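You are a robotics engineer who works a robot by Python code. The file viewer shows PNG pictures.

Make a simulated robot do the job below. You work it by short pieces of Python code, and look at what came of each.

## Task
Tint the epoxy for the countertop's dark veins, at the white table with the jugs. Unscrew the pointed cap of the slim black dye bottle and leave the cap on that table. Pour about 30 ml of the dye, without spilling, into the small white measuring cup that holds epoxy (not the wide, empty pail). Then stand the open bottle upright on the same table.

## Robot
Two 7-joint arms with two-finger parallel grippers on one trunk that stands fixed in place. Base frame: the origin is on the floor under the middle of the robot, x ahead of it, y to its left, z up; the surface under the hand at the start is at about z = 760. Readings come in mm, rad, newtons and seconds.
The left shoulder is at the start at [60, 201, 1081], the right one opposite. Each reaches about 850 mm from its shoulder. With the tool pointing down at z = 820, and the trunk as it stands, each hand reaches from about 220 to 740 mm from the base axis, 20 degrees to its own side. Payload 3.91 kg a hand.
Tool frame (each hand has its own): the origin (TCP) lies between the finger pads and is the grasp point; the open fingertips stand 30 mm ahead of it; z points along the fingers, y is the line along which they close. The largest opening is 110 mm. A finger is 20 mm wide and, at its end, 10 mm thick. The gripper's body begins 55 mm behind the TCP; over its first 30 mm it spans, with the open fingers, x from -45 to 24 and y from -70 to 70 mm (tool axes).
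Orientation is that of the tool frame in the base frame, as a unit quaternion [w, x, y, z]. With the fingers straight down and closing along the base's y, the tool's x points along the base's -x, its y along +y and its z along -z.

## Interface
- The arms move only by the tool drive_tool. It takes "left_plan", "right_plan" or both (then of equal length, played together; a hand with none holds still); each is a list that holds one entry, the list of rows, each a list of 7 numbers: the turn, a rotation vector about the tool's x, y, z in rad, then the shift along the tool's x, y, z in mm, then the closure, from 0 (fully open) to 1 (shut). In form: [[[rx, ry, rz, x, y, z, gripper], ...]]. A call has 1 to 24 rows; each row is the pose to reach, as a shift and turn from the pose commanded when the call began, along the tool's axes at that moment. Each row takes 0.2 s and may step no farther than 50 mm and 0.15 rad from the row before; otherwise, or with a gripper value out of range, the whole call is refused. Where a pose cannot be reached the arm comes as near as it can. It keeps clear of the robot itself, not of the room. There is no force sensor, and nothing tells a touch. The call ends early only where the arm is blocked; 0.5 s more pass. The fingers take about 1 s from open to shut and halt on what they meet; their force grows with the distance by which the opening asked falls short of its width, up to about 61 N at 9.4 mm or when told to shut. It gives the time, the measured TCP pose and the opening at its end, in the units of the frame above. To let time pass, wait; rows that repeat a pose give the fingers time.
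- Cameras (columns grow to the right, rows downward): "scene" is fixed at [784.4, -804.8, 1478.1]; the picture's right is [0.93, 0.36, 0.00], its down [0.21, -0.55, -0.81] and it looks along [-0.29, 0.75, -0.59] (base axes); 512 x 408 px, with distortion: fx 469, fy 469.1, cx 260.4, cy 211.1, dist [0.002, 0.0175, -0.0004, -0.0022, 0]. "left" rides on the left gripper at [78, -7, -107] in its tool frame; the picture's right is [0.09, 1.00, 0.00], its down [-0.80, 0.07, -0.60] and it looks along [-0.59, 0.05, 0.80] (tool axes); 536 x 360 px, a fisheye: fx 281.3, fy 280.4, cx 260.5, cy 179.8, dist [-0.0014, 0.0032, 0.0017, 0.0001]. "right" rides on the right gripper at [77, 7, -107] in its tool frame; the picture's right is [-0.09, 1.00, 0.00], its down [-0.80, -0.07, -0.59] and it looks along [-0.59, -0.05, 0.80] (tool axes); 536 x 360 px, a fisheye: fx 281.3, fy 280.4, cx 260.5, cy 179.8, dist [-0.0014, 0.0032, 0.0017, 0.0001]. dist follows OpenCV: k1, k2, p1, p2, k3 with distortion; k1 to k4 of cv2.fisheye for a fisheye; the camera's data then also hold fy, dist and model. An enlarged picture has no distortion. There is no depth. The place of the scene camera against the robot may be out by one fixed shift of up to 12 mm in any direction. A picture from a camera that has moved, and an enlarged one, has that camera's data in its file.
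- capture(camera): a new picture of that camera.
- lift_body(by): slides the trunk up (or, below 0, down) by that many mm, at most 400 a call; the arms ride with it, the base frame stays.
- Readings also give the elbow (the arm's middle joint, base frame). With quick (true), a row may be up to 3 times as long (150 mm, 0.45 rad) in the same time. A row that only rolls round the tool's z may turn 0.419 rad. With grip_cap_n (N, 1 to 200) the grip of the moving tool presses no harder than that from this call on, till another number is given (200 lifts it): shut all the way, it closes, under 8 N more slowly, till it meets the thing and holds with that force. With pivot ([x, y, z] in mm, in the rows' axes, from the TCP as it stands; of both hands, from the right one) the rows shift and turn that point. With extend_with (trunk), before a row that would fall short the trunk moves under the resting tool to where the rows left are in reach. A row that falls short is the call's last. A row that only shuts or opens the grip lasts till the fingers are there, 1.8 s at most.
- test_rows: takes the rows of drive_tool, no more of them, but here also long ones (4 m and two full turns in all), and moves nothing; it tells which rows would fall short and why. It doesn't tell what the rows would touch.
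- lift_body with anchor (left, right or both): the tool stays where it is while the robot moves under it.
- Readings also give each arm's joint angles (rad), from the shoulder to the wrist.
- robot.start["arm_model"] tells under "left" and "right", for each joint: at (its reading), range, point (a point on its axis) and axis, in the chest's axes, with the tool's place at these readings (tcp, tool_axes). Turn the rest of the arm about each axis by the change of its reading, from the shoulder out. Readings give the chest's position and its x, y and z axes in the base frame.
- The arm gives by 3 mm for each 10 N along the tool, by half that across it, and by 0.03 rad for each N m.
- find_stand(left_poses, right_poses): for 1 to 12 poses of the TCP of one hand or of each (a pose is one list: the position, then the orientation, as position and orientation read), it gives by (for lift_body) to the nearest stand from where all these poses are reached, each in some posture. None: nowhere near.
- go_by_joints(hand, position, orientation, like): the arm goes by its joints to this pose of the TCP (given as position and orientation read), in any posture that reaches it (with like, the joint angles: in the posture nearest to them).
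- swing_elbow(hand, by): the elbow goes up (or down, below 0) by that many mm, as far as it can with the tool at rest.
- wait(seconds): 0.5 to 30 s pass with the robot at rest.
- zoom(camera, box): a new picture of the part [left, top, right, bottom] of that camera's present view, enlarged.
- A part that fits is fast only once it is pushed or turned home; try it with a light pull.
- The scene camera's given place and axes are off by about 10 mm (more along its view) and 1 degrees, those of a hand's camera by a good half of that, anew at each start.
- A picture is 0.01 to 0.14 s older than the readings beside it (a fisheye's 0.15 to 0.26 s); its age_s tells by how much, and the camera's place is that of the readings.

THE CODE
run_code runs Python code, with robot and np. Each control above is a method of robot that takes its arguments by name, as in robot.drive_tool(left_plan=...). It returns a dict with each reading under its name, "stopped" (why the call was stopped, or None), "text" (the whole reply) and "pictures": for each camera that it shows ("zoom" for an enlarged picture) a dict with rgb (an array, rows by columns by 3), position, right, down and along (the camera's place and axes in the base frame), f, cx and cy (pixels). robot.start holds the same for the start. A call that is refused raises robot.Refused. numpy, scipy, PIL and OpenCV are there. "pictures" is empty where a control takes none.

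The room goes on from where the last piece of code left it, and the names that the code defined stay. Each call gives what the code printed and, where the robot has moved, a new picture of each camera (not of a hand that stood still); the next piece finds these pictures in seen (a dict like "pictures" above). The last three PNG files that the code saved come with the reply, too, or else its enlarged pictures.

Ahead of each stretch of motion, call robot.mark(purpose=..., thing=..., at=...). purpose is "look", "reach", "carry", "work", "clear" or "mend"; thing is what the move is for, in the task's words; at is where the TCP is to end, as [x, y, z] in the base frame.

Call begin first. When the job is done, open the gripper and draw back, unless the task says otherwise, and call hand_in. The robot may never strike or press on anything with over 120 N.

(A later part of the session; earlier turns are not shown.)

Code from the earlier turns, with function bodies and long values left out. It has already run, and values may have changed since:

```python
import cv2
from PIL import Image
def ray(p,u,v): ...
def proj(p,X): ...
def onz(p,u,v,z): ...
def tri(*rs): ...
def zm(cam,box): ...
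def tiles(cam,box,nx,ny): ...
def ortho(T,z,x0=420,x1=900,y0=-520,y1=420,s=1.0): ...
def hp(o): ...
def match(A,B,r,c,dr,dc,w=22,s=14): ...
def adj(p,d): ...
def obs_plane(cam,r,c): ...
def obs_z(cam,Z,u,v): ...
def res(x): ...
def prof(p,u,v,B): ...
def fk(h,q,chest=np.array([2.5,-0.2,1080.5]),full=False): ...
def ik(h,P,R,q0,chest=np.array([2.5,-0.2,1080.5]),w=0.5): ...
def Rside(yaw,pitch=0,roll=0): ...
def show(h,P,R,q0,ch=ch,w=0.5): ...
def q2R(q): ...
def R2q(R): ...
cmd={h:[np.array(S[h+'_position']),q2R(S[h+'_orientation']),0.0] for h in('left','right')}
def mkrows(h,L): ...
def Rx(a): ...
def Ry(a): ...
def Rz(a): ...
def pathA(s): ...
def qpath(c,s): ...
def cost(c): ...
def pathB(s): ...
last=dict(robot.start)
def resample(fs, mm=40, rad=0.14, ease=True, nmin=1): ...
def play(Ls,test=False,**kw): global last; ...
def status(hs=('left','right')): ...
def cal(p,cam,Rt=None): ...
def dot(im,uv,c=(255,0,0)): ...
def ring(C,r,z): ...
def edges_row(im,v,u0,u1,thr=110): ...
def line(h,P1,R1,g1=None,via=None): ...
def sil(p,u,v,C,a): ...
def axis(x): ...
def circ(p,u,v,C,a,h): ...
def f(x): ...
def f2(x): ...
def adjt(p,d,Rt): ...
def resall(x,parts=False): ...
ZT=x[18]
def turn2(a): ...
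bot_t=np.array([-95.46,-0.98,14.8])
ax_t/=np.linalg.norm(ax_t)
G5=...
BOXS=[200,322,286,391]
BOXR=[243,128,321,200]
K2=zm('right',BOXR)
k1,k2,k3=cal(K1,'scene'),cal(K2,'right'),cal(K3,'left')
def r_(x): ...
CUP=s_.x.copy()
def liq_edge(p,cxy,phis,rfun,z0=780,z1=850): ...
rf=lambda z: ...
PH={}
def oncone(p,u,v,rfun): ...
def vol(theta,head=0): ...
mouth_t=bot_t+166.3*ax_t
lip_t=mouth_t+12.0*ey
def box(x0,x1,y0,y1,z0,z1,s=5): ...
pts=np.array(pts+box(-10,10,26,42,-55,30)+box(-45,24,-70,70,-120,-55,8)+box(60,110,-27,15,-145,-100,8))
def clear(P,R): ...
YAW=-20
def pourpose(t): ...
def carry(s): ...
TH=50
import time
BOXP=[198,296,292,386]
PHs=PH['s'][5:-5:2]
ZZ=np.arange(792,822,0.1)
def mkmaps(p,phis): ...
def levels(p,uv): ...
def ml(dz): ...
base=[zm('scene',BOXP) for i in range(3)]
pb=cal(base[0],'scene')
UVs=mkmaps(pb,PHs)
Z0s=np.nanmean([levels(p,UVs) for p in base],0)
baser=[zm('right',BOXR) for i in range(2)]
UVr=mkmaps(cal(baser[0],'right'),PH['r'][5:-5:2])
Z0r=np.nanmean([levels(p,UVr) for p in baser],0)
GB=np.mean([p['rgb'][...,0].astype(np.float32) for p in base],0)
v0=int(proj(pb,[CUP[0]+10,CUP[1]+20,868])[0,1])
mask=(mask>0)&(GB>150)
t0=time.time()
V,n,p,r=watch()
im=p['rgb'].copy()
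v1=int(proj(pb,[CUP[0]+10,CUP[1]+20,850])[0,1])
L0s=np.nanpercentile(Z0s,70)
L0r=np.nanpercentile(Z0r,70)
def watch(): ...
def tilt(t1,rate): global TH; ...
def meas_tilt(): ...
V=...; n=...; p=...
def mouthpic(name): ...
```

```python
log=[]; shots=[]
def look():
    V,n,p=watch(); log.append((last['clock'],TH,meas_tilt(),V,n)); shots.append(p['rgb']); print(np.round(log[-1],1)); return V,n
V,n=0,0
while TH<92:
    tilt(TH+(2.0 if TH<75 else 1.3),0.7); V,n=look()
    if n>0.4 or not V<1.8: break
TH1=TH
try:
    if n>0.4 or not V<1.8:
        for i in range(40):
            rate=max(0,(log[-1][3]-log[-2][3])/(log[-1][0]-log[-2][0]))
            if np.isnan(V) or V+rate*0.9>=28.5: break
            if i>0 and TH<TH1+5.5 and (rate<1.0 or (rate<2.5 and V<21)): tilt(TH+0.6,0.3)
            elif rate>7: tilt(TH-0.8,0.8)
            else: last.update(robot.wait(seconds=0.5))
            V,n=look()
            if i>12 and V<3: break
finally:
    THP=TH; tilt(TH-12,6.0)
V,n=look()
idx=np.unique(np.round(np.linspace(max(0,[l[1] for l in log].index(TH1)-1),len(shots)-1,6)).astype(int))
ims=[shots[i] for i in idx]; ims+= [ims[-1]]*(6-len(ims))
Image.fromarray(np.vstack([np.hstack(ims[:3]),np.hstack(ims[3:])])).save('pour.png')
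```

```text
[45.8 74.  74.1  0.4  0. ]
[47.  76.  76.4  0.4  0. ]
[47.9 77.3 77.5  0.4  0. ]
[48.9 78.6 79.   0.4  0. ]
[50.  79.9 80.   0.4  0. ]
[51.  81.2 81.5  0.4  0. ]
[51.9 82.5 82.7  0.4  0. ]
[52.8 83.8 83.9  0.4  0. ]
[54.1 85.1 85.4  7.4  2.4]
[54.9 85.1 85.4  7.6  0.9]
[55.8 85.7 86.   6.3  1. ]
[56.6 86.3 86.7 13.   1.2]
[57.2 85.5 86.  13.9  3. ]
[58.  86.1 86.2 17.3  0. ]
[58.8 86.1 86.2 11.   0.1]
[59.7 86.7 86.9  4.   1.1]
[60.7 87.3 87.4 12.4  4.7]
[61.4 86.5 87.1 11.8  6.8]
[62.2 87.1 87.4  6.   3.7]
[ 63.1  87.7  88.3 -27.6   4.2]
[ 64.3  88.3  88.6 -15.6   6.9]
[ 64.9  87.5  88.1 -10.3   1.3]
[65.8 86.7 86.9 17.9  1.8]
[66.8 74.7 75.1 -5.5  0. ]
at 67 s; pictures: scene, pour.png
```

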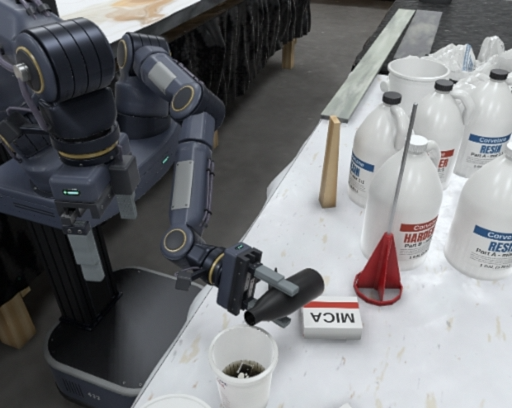

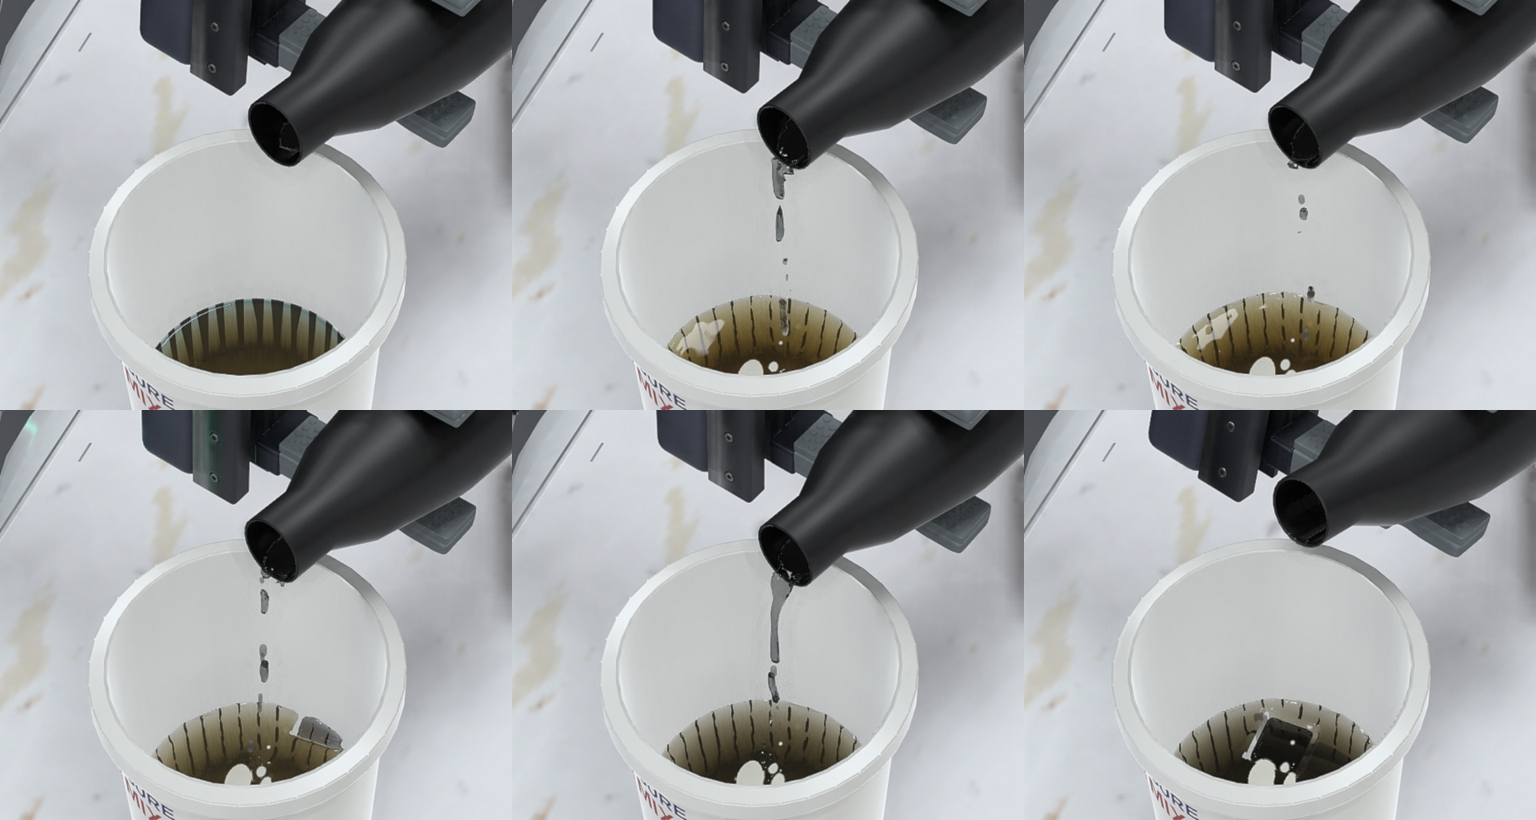

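```python
O1=zm('scene',BOXS); O2=zm('right',BOXR)
def unwrap(p,phis,z0=790,z1=815):
    zs=np.arange(z1,z0,-0.1); r=rf(zs)
    X=np.stack([CUP[0]+np.outer(r,np.cos(phis)),CUP[1]+np.outer(r,np.sin(phis)),np.tile(zs[:,None],(1,len(phis)))],2)
    uv=proj(p,X.reshape(-1,3)).reshape(len(zs),-1,2).astype(np.float32)
    return cv2.remap(p['rgb'],uv[...,0],uv[...,1],cv2.INTER_CUBIC),zs
rows=[]
for n,a_,b_,cam in(('s',k1,cal(O1,'scene'),'scene'),('r',k2,cal(O2,'right'),'right')):
    ph=np.linspace(PH[n][0],PH[n][-1],700); row=[]
    for p in(a_,b_):
        im,zs=unwrap(p,ph); im=im.copy()
        for z in range(792,815,2):
            v=int((815-z)*10); cv2.line(im,(0,v),(12,v),(255,0,0),1); cv2.line(im,(345,v),(355,v),(255,0,0),1); cv2.putText(im,str(z),(14,v+4),0,0.35,(255,0,0),1)
        row.append(im)
    rows.append(np.hstack(row))
Image.fromarray(O1['rgb']).save('o1.png'); Image.fromarray(O2['rgb']).save('o2.png'); Image.fromarray(np.vstack(rows)).save('unwrap.png')
```

```text
at 69 s; pictures: o1.png, o2.png, unwrap.png
```

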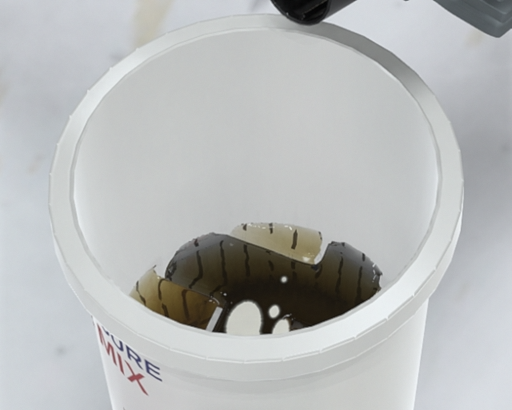

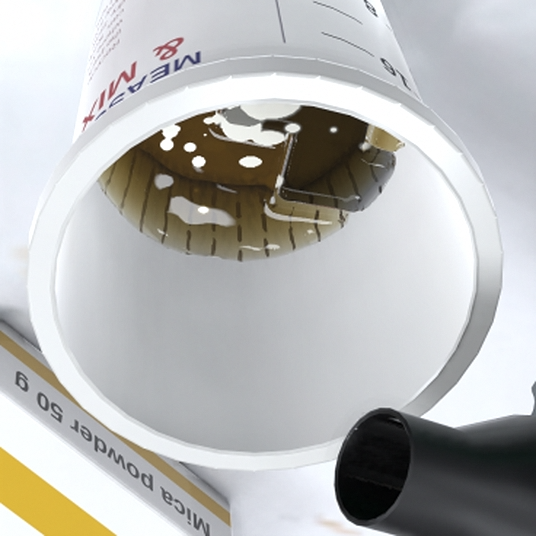

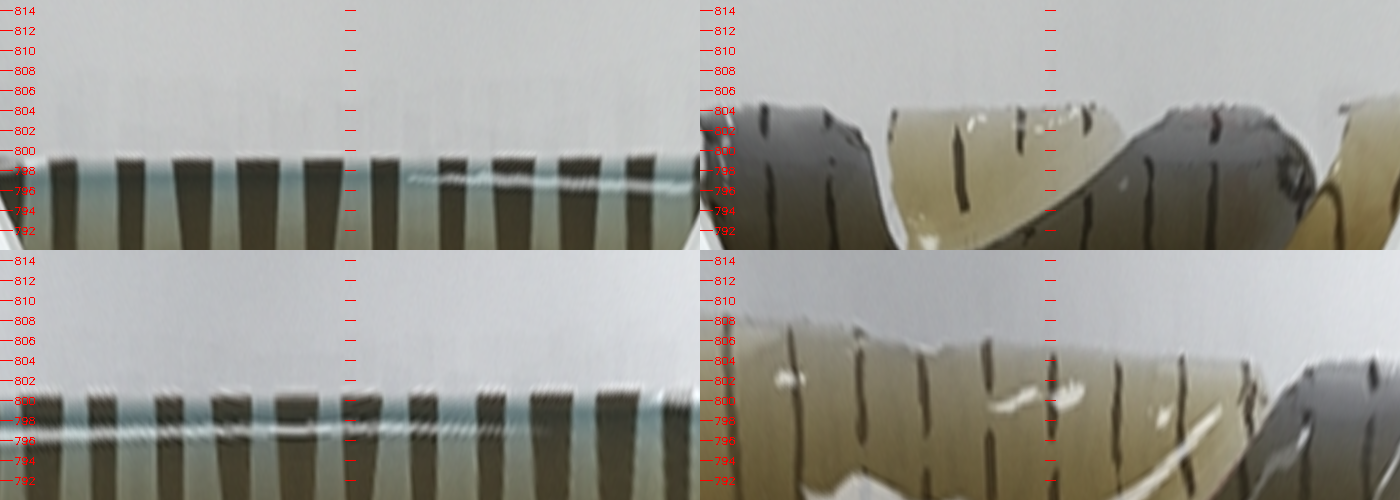

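```python
last.update(robot.wait(seconds=6))
def unwraps(pairs,name):
    rows=[]
    for n,ps in pairs:
        ph=np.linspace(PH[n][0],PH[n][-1],700); row=[]
        for p in ps:
            im,zs=unwrap(p,ph,794,812); im=im.copy()
            for z in range(796,812,2):
                v=int((812-z)*10); cv2.line(im,(0,v),(12,v),(255,0,0),1); cv2.line(im,(345,v),(355,v),(255,0,0),1); cv2.putText(im,str(z),(14,v+4),0,0.35,(255,0,0),1)
            row.append(im)
        rows.append(np.hstack(row))
    Image.fromarray(np.vstack(rows)).save(name)
O1=zm('scene',BOXS); O2=zm('right',BOXR)
Image.fromarray(np.hstack([O1['rgb'],O2['rgb'][:410]])).save('o1.png')
unwraps([('s',[k1,cal(O1,'scene')]),('r',[k2,cal(O2,'right')])],'unwrap.png')
ph=np.linspace(PH['s'][0],PH['s'][-1],380); ims=[]
for i in range(7,24):
    p=dict(pb); p['rgb']=shots[i]; im,zs=unwrap(p,ph,794,810); im=im.copy()
    for z in range(796,810,2):
        v=int((810-z)*10); cv2.line(im,(0,v),(12,v),(255,0,0),1); cv2.line(im,(185,v),(195,v),(255,0,0),1); cv2.putText(im,str(z),(14,v+4),0,0.35,(255,0,0),1)
    cv2.putText(im,'%.1f s %.1f'%log[i][:2],(220,14),0,0.45,(0,0,255),1); ims.append(im)
ims=ims[:16]
Image.fromarray(np.vstack([np.hstack(ims[i:i+4]) for i in range(0,16,4)])).save('series.png')
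```

```text
at 75 s; pictures: scene, o1.png, unwrap.png, series.png
```

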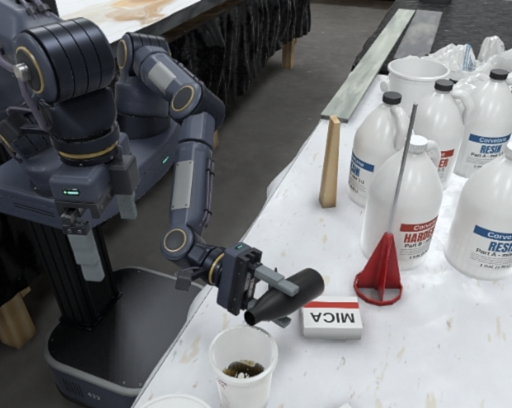

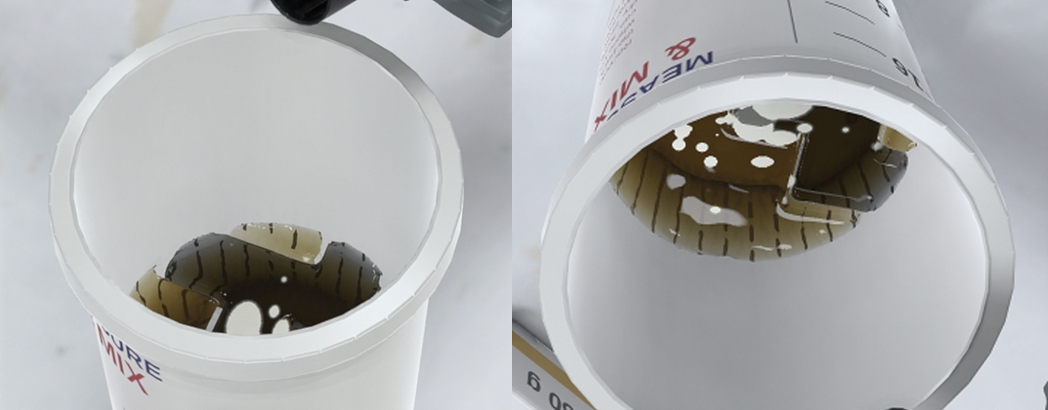

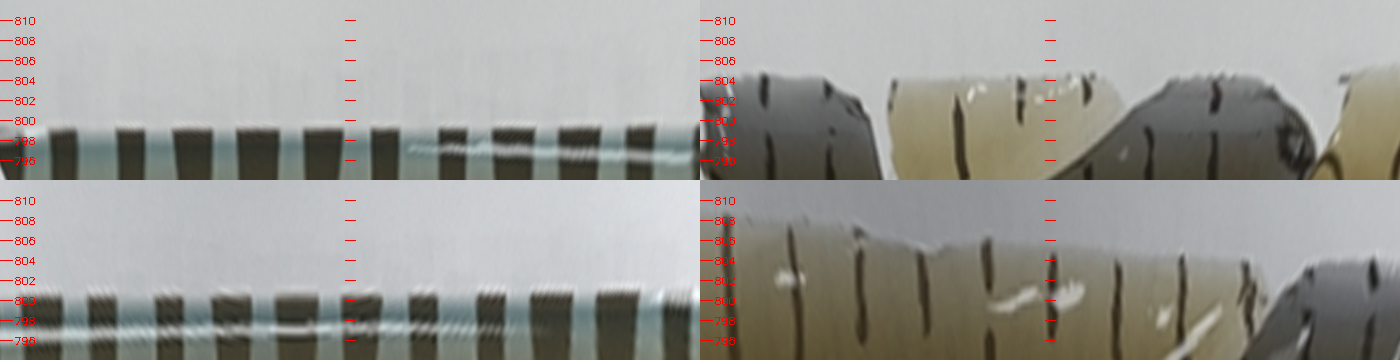

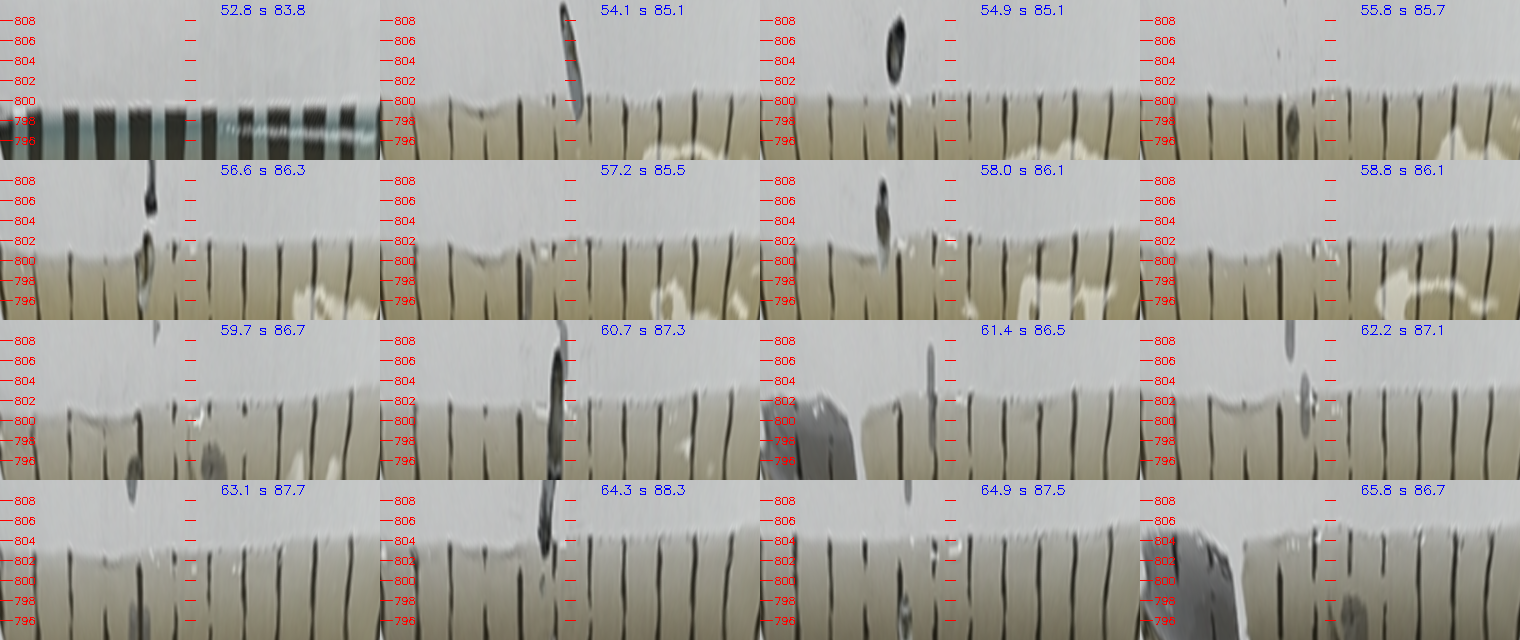

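```python
def edgeimg(p):
    g=cv2.GaussianBlur(np.log(p['rgb'].astype(np.float32).mean(2)+5),(0,0),1.2)
    return np.clip(g-cv2.GaussianBlur(g,(0,0),5),-0.08,0.08)
A_,B_=edgeimg(K2),edgeimg(O2)
pts_=[(300,40),(365,25),(150,70),(120,110),(375,75),(60,400),(100,420),(270,75),(35,270),(500,240),(270,465),(450,130),(90,150)]
for u,v in pts_:
    w=18 if min(u,v)<40 or max(u,v)>495 else 26
    m=match(A_,B_,v,u,0,0,w=w,s=6)
    print((u,v),None if m is None else np.round([m[1]-u,m[0]-v,m[2]],2))
print({k:(np.round(K2[k],4),np.round(O2[k],4)) for k in('position','along','f','cx','cy')})
o2=cal(O2,'right')
print(proj(k2,ring(CUP,47,881))[::10]-proj(o2,ring(CUP,47,881))[::10])
O3=zm('left',[430,20,536,150])
Image.fromarray(np.hstack([K2['rgb'],O2['rgb']])).save('o2.png'); Image.fromarray(O3['rgb']).save('o3.png')
```

```text
(300, 40) [-2.05 -2.91  0.99]
(365, 25) [-2.29 -2.65  0.95]
(150, 70) [-1.93 -2.76  0.98]
(120, 110) [-1.96 -2.79  0.99]
(375, 75) [-2.38 -2.57  0.96]
(60, 400) [-1.82 -2.16  0.99]
(100, 420) [-1.79 -2.14  0.98]
(270, 75) [-1.46 -2.88  0.91]
(35, 270) [-2.18 -2.17  0.96]
(500, 240) [-1.74 -3.21  0.94]
(270, 465) [-3.73 -2.19  0.98]
(450, 130) [-4.65 -4.26  0.82]
(90, 150) [-1.91 -2.79  0.94]
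{'position': (array([ 371.2, -483.9, 1236.4]), array([ 371.7, -483.8, 1236.7])), 'along': (array([ 0.587,  0.105, -0.803]), array([ 0.587,  0.104, -0.803])), 'f': (np.float64(1888.8), np.float64(1888.8)), 'cx': (np.float64(118.5), np.float64(118.5)), 'cy': (np.float64(377.8), np.float64(377.8))}
[[-1.644  0.928]
 [-1.925  0.697]
 [-2.179  1.156]
 [-1.888  1.351]]
at 75 s; pictures: o2.png, o3.png
```

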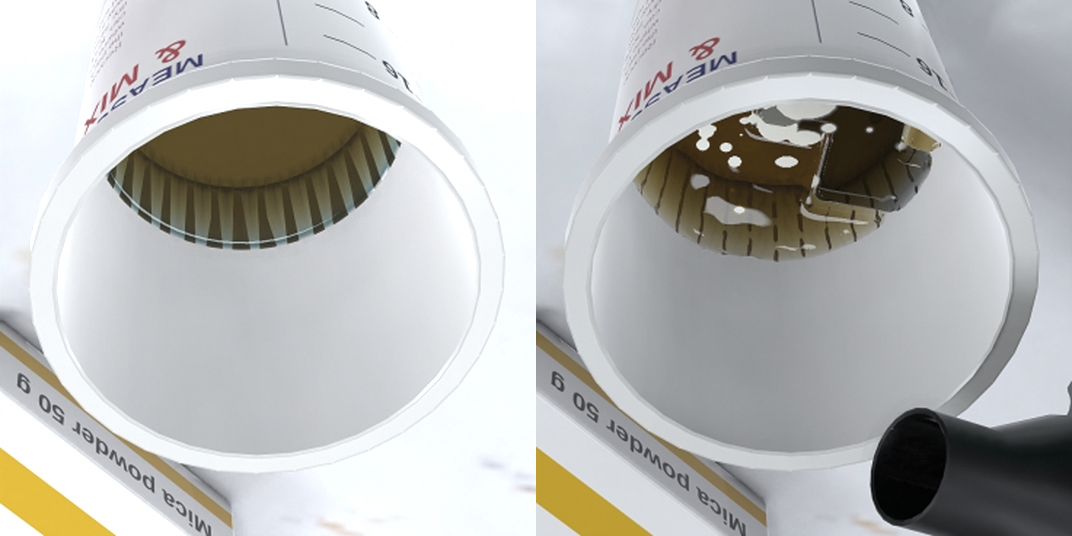

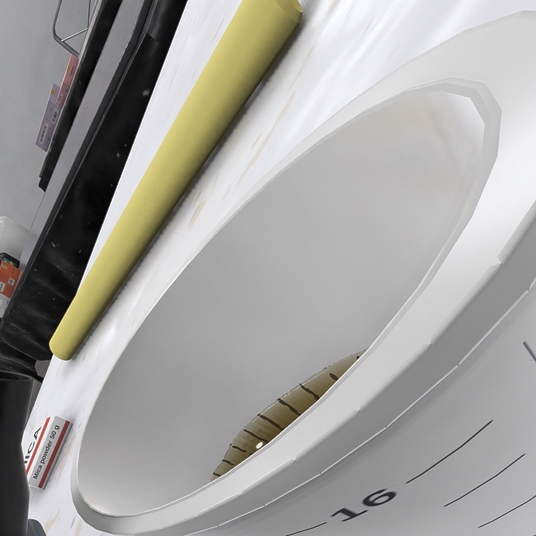

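```python
o2=dict(k2); o2['rgb']=O2['rgb']; o2['cx']=k2['cx']-2.0; o2['cy']=k2['cy']-2.65
unwraps([('s',[k1,cal(O1,'scene')]),('r',[k2,o2])],'unwrap.png')
def edge_z(p,n):
    ph=np.linspace(PH[n][0],PH[n][-1],56); im,zs=unwrap(p,ph,794,813); im=im.astype(float)
    wall=np.median(im[:25],0); d=np.abs(im/wall[None]-1).max(2); d=cv2.GaussianBlur(d,(1,0),0,sigmaY=2) if False else d
    out=np.array([zs[np.argmax(d[:,j]>0.09)] if (d[:,j]>0.09).any() else np.nan for j in range(len(ph))])
    return np.degrees(ph),out
for n,a_,b_ in(('s',k1,cal(O1,'scene')),('r',k2,o2)):
    ph,za=edge_z(a_,n); _,zb=edge_z(b_,n); print(n,ph[[0,-1]],np.round(zb-za,1)); dz=np.nanmedian(zb-za); print(np.nanmedian(za),np.nanmedian(zb),dz,ml(dz))
for i in range(7,24):
    p=dict(pb); p['rgb']=shots[i]; print(np.round(log[i][:3],1),round(np.nanmedian(edge_z(p,'s')[1]),2))
```

```text
s [ 59.318 169.318] [ 4.3  5.1  5.3  5.8  5.3  5.5  5.2  5.2  5.3  5.1  4.8  3.8  3.6  1.9 -2.2  4.6  4.7  5.1  4.9  4.7  4.8  4.9  5.   5.1  4.9  5.1  4.9  5.2  5.3  5.7  5.4  5.5  4.7  3.3  2.3  2.8  3.6  5.3  5.2
  5.2  5.2  5.4  5.2  5.4  4.8  4.2  2.6  1.7  0.3 -2.2 -0.1  5.   5.8  5.9  6.   5.6]
799.2999999999969 804.199999999998 5.050000000001148 27.250470931952854
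r [-36.655  73.345] [7.5 7.4 7.  7.7 6.9 7.4 7.3 7.  7.1 7.7 7.3 7.3 7.2 7.2 6.4 6.2 6.2 5.5 5.2 4.8 6.2 6.1 5.7 6.3 5.8 5.9 6.3 5.8 5.9 5.7 6.  6.2 5.8 5.4 5.1 5.6 5.5 5.5 5.2 4.8 5.6 5.4 4.9 4.9 4.6 3.5 1.7 2.8 3.9
 4.7 5.3 5.5 6.6 5.8 5.9 5.7]
800.6999999999972 806.4999999999985 5.800000000001319 31.334962610477056
[52.8 83.8 83.9] 799.4
[54.1 85.1 85.4] 800.3
[54.9 85.1 85.4] 800.5
[55.8 85.7 86. ] 800.75
[56.6 86.3 86.7] 801.5
[57.2 85.5 86. ] 801.85
[58.  86.1 86.2] 802.1
[58.8 86.1 86.2] 801.7
[59.7 86.7 86.9] 801.5
[60.7 87.3 87.4] 801.8
[61.4 86.5 87.1] 802.3
[62.2 87.1 87.4] 802.8
[63.1 87.7 88.3] 802.9
[64.3 88.3 88.6] 804.0
[64.9 87.5 88.1] 804.3
[65.8 86.7 86.9] 804.8
[66.8 74.7 75.1] 804.6
at 75 s; pictures: unwrap.png
```

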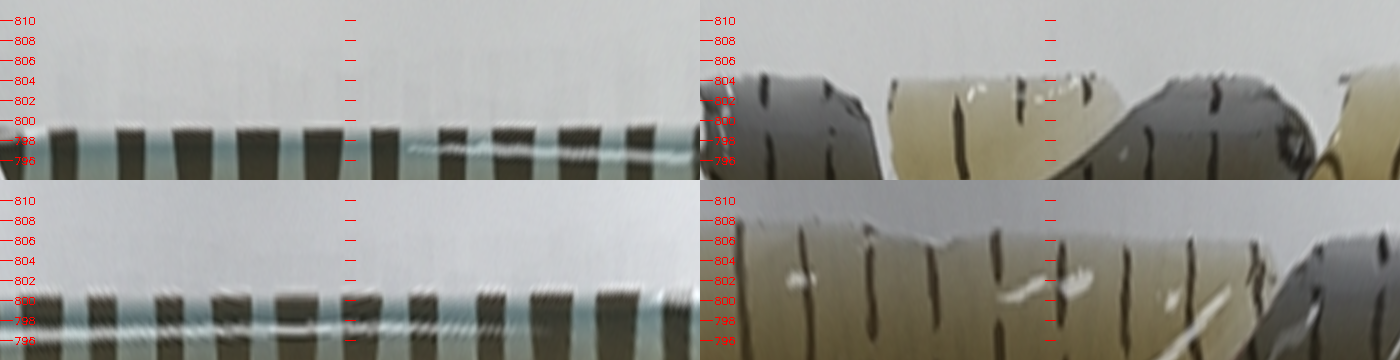

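```python
G8=zm('left',[200,0,350,110])
Rf=Rside(YAW,5,0); BP=np.array([540.,-270.,ZT]); Pf=BP-Rf@bot_t; print(Pf,Rf@ax_t)
def back(s):
    t=TH*(1-np.clip(s/0.75,0,1)); t=float(t)
    Pp,R,_=pourpose(t); w=np.clip((s-0.2)/0.62,0,1); w=w*w*(3-2*w); wz=np.clip((s-0.45)/0.55,0,1); wz=wz*wz*(3-2*wz)
    P=Pp*(1-np.array([w,w,wz]))+(Pf+[0,0,5])*np.array([w,w,wz])
    return P,R,1.0
Ls=resample({'left':back},mm=22,rad=0.11)
Ls['left']+=[(Pf+[0,0,1.5],Rf,1.0),(Pf+[0,0,-1.0],Rf,1.0)]
for p,R_,g in Ls['left']:
    X=pts@R_.T+p; dc=np.hypot(np.maximum(np.hypot(X[:,0]-560,X[:,1]+156)-16,0),np.maximum(X[:,2]-820,0)).min()
    print(np.round(p),np.degrees(np.arccos(min(1,(R_@ax_t)[2]))).round(1),np.round(clear(p,R_)),round(dc),np.round(np.linalg.norm((p+R_@lip_t-CUP[:3])[:2])))
print(play(Ls,test=True))
Image.fromarray(np.hstack([G5['rgb'],G8['rgb']])).save('grip.png')
```

```text
[ 533.628 -268.724  855.316] [-0.002 -0.006  1.   ]
[ 620. -326.  923.] 72.0 [ 12. 844.] 112 18.0
[ 619. -326.  928.] 65.8 [ 12. 847.] 112 19.0
[ 619. -327.  932.] 59.7 [ 11. 851.] 112 20.0
[ 619. -328.  934.] 53.6 [ 14. 854.] 112 23.0
[ 615. -325.  936.] 47.5 [ 19. 852.] 110 28.0
[ 608. -320.  939.] 41.3 [ 22. 849.] 104 37.0
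[ 598. -312.  941.] 35.2 [ 26. 847.] 96 50.0
[ 587. -302.  942.] 29.1 [ 32. 845.] 87 67.0
[ 575. -292.  940.] 22.9 [ 36. 841.] 77 85.0
[ 563. -284.  932.] 16.8 [ 39. 833.] 68 102.0
[ 551. -277.  921.] 10.7 [ 42. 822.] 65 118.0
[ 542. -272.  908.] 4.5 [ 46. 810.] 67 132.0
[ 535. -269.  892.] 0.3 [ 49. 796.] 57 141.0
[ 534. -269.  871.] 0.3 [ 49. 774.] 49 142.0
[ 534. -269.  860.] 0.3 [ 49. 764.] 48 142.0
[ 534. -269.  857.] 0.3 [ 49. 760.] 47 142.0
[ 534. -269.  854.] 0.3 [ 49. 758.] 47 142.0
every row is in reach
at 75 s; pictures: scene, grip.png
```

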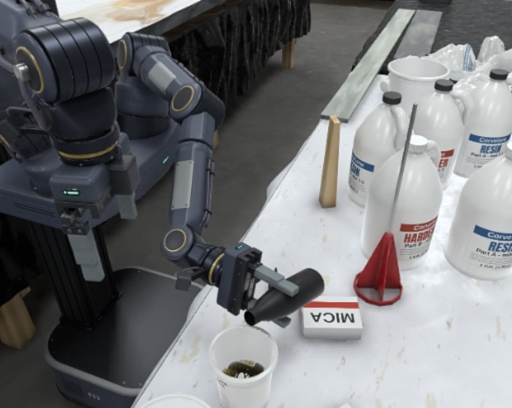

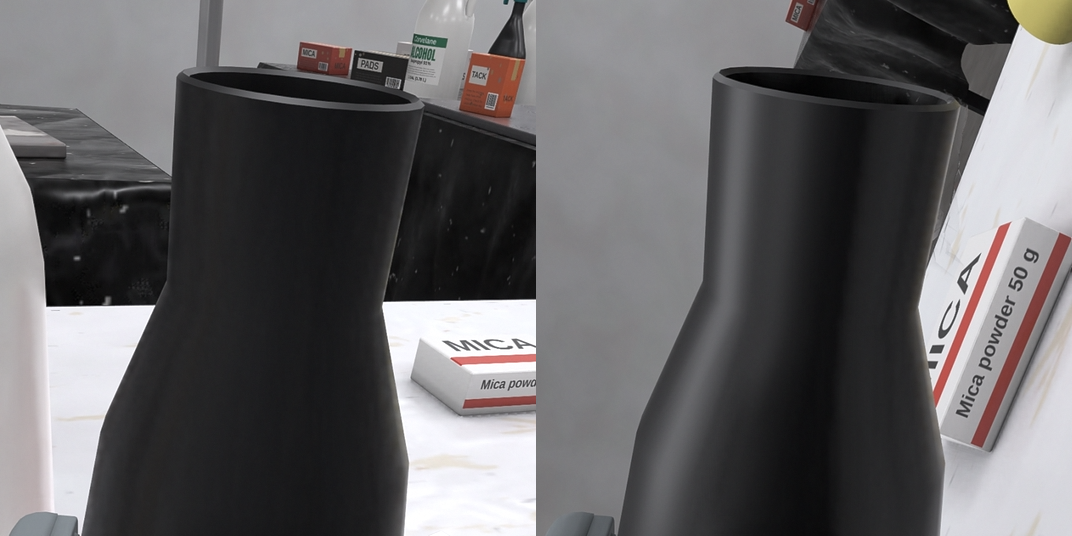

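```python
robot.mark(purpose='carry',thing='open dye bottle, upright onto the table',at=[float(v) for v in Pf.round()])
r=play(Ls); status(['left'])
Q1=zm('scene',[190,230,310,350]); Q2=zm('left',[200,0,350,110]); Q3=zm('right',[300,90,420,210])
```

```text
left [ 533.7 -268.2  855.4] err [0.072 0.524 1.084] [-0.003 -0.001 -0.002] w 51.9 q [-0.295, 1.883, 0.782, 1.234, -0.091, -1.311, 2.053] elb [368.3, 75.8, 1022.1]
t 78.5 chest [1.0, -1.9, 1084.2]
at 78 s; pictures: scene, left, 192_zoom.png, 193_zoom.png, 194_zoom.png
```

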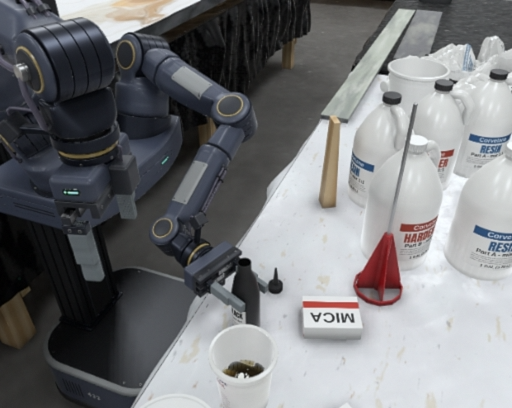

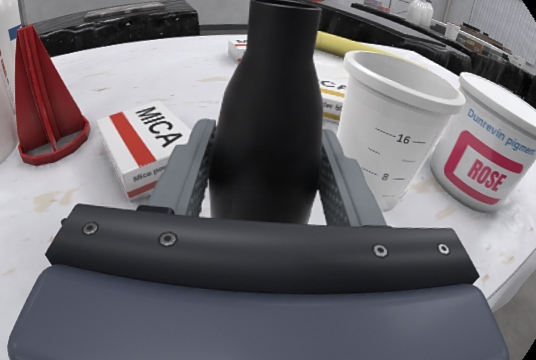

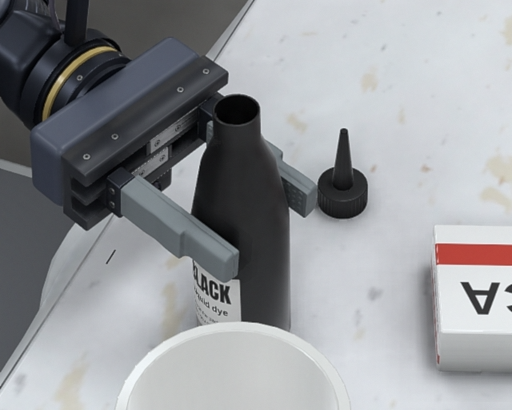

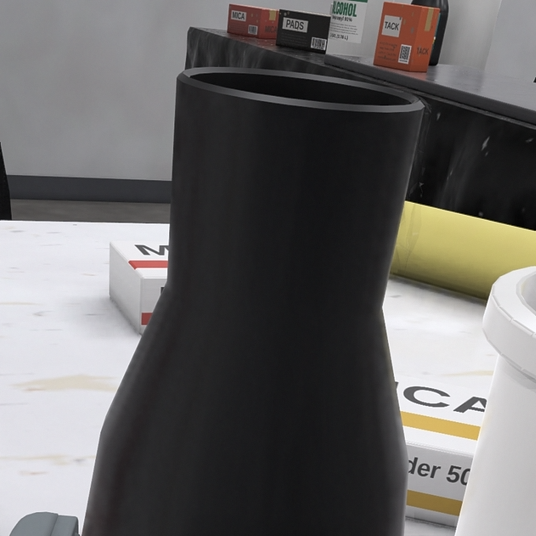

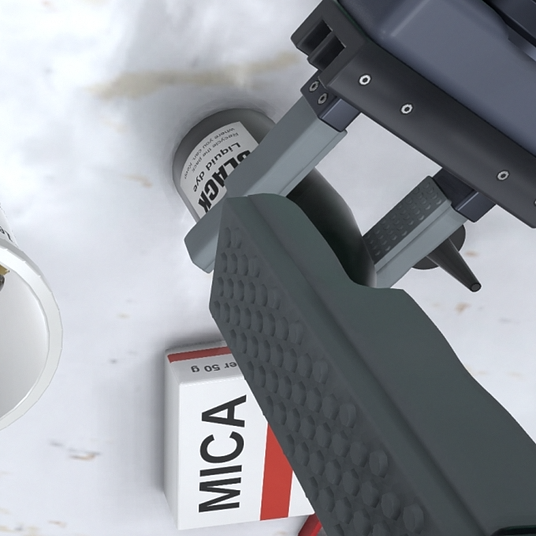

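```python
Pc,Rc,_=cmd['left']; e=np.array([np.cos(np.radians(YAW)),np.sin(np.radians(YAW)),0])
Pe=Pc-105*e+[0,20,75]
robot.mark(purpose='clear',thing='open dye bottle',at=[float(v) for v in Pe.round()])
r=play({'left':[(Pc,Rc,0.22)]}); status(['left'])
f0=line('left',Pe,Rc,via=[Pc-70*e+[0,0,4],Pc-100*e+[0,0,15]])
Ls=resample({'left':lambda s:(*f0(s)[:2],0.22*(1-np.clip((s-0.35)/0.5,0,1)))},mm=25)
t=play(Ls,test=True); print(t)
if 'every' in t and last['left_width']>75:
    r=play(Ls); status()
    U1=zm('scene',[170,230,340,408]); U2=zm('right',[215,70,420,230]); U3=zm('left',[150,0,480,230])
```

```text
left [ 533.2 -268.5  855.4] err [-0.428  0.224  1.084] [-0.003 -0.001 -0.002] w 86.2 q [-0.295, 1.883, 0.782, 1.234, -0.089, -1.311, 2.053] elb [368.3, 75.8, 1022.1]
t 79.4 chest [0.9, -1.9, 1084.2]
every row is in reach
left [ 437.  -213.8  930.3] err [ 2.039 -0.988  0.984] [-0.001 -0.001  0.002] w 108.4 q [-0.222, 1.74, 0.846, 1.768, -0.033, -1.689, 1.943] elb [381.7, 112.7, 1057.6]
right [ 448.1 -469.6 1129.8] err [-1.9  0.4 -0.2] [ 0.    -0.002 -0.001] w 108.2 q [0.529, 0.326, 0.178, 1.225, -0.384, 1.468, -0.611] elb [153.4, -361.0, 1370.5]
t 82.0 chest [0.8, -1.7, 1084.2]
at 82 s; pictures: scene, left, 199_zoom.png, 200_zoom.png, 201_zoom.png
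```

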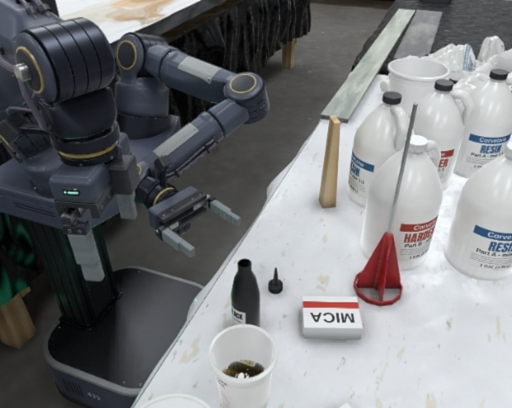

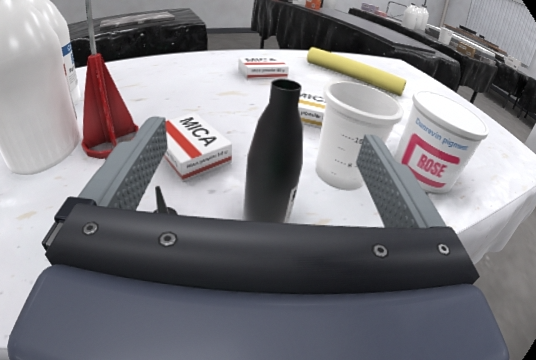

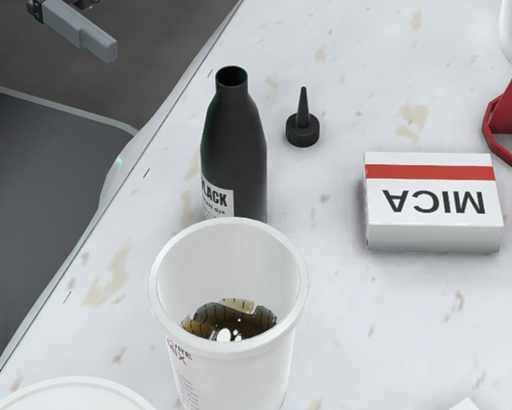

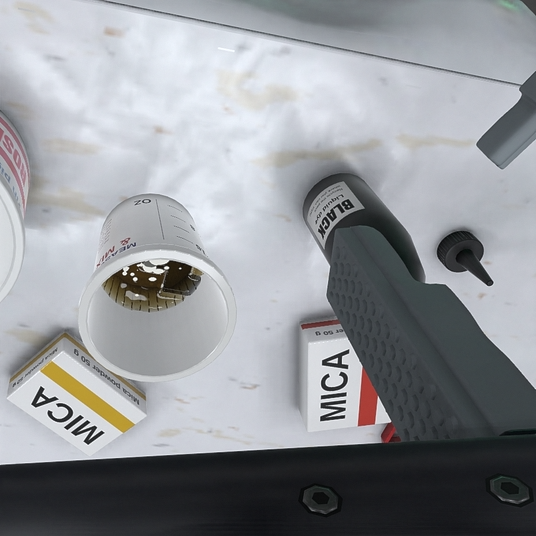

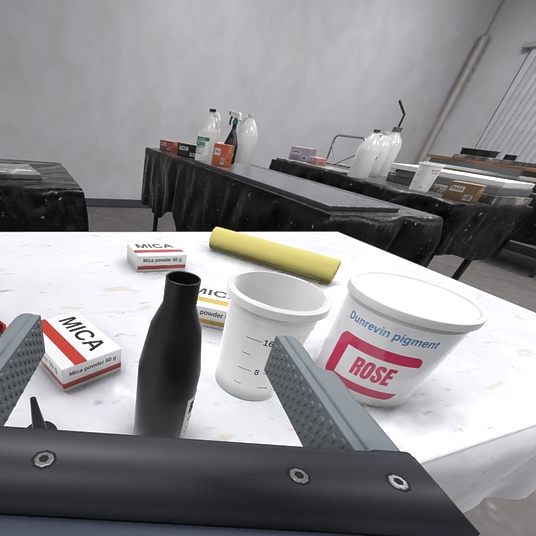

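Request:
hand_in()

```text
Handed in.
```

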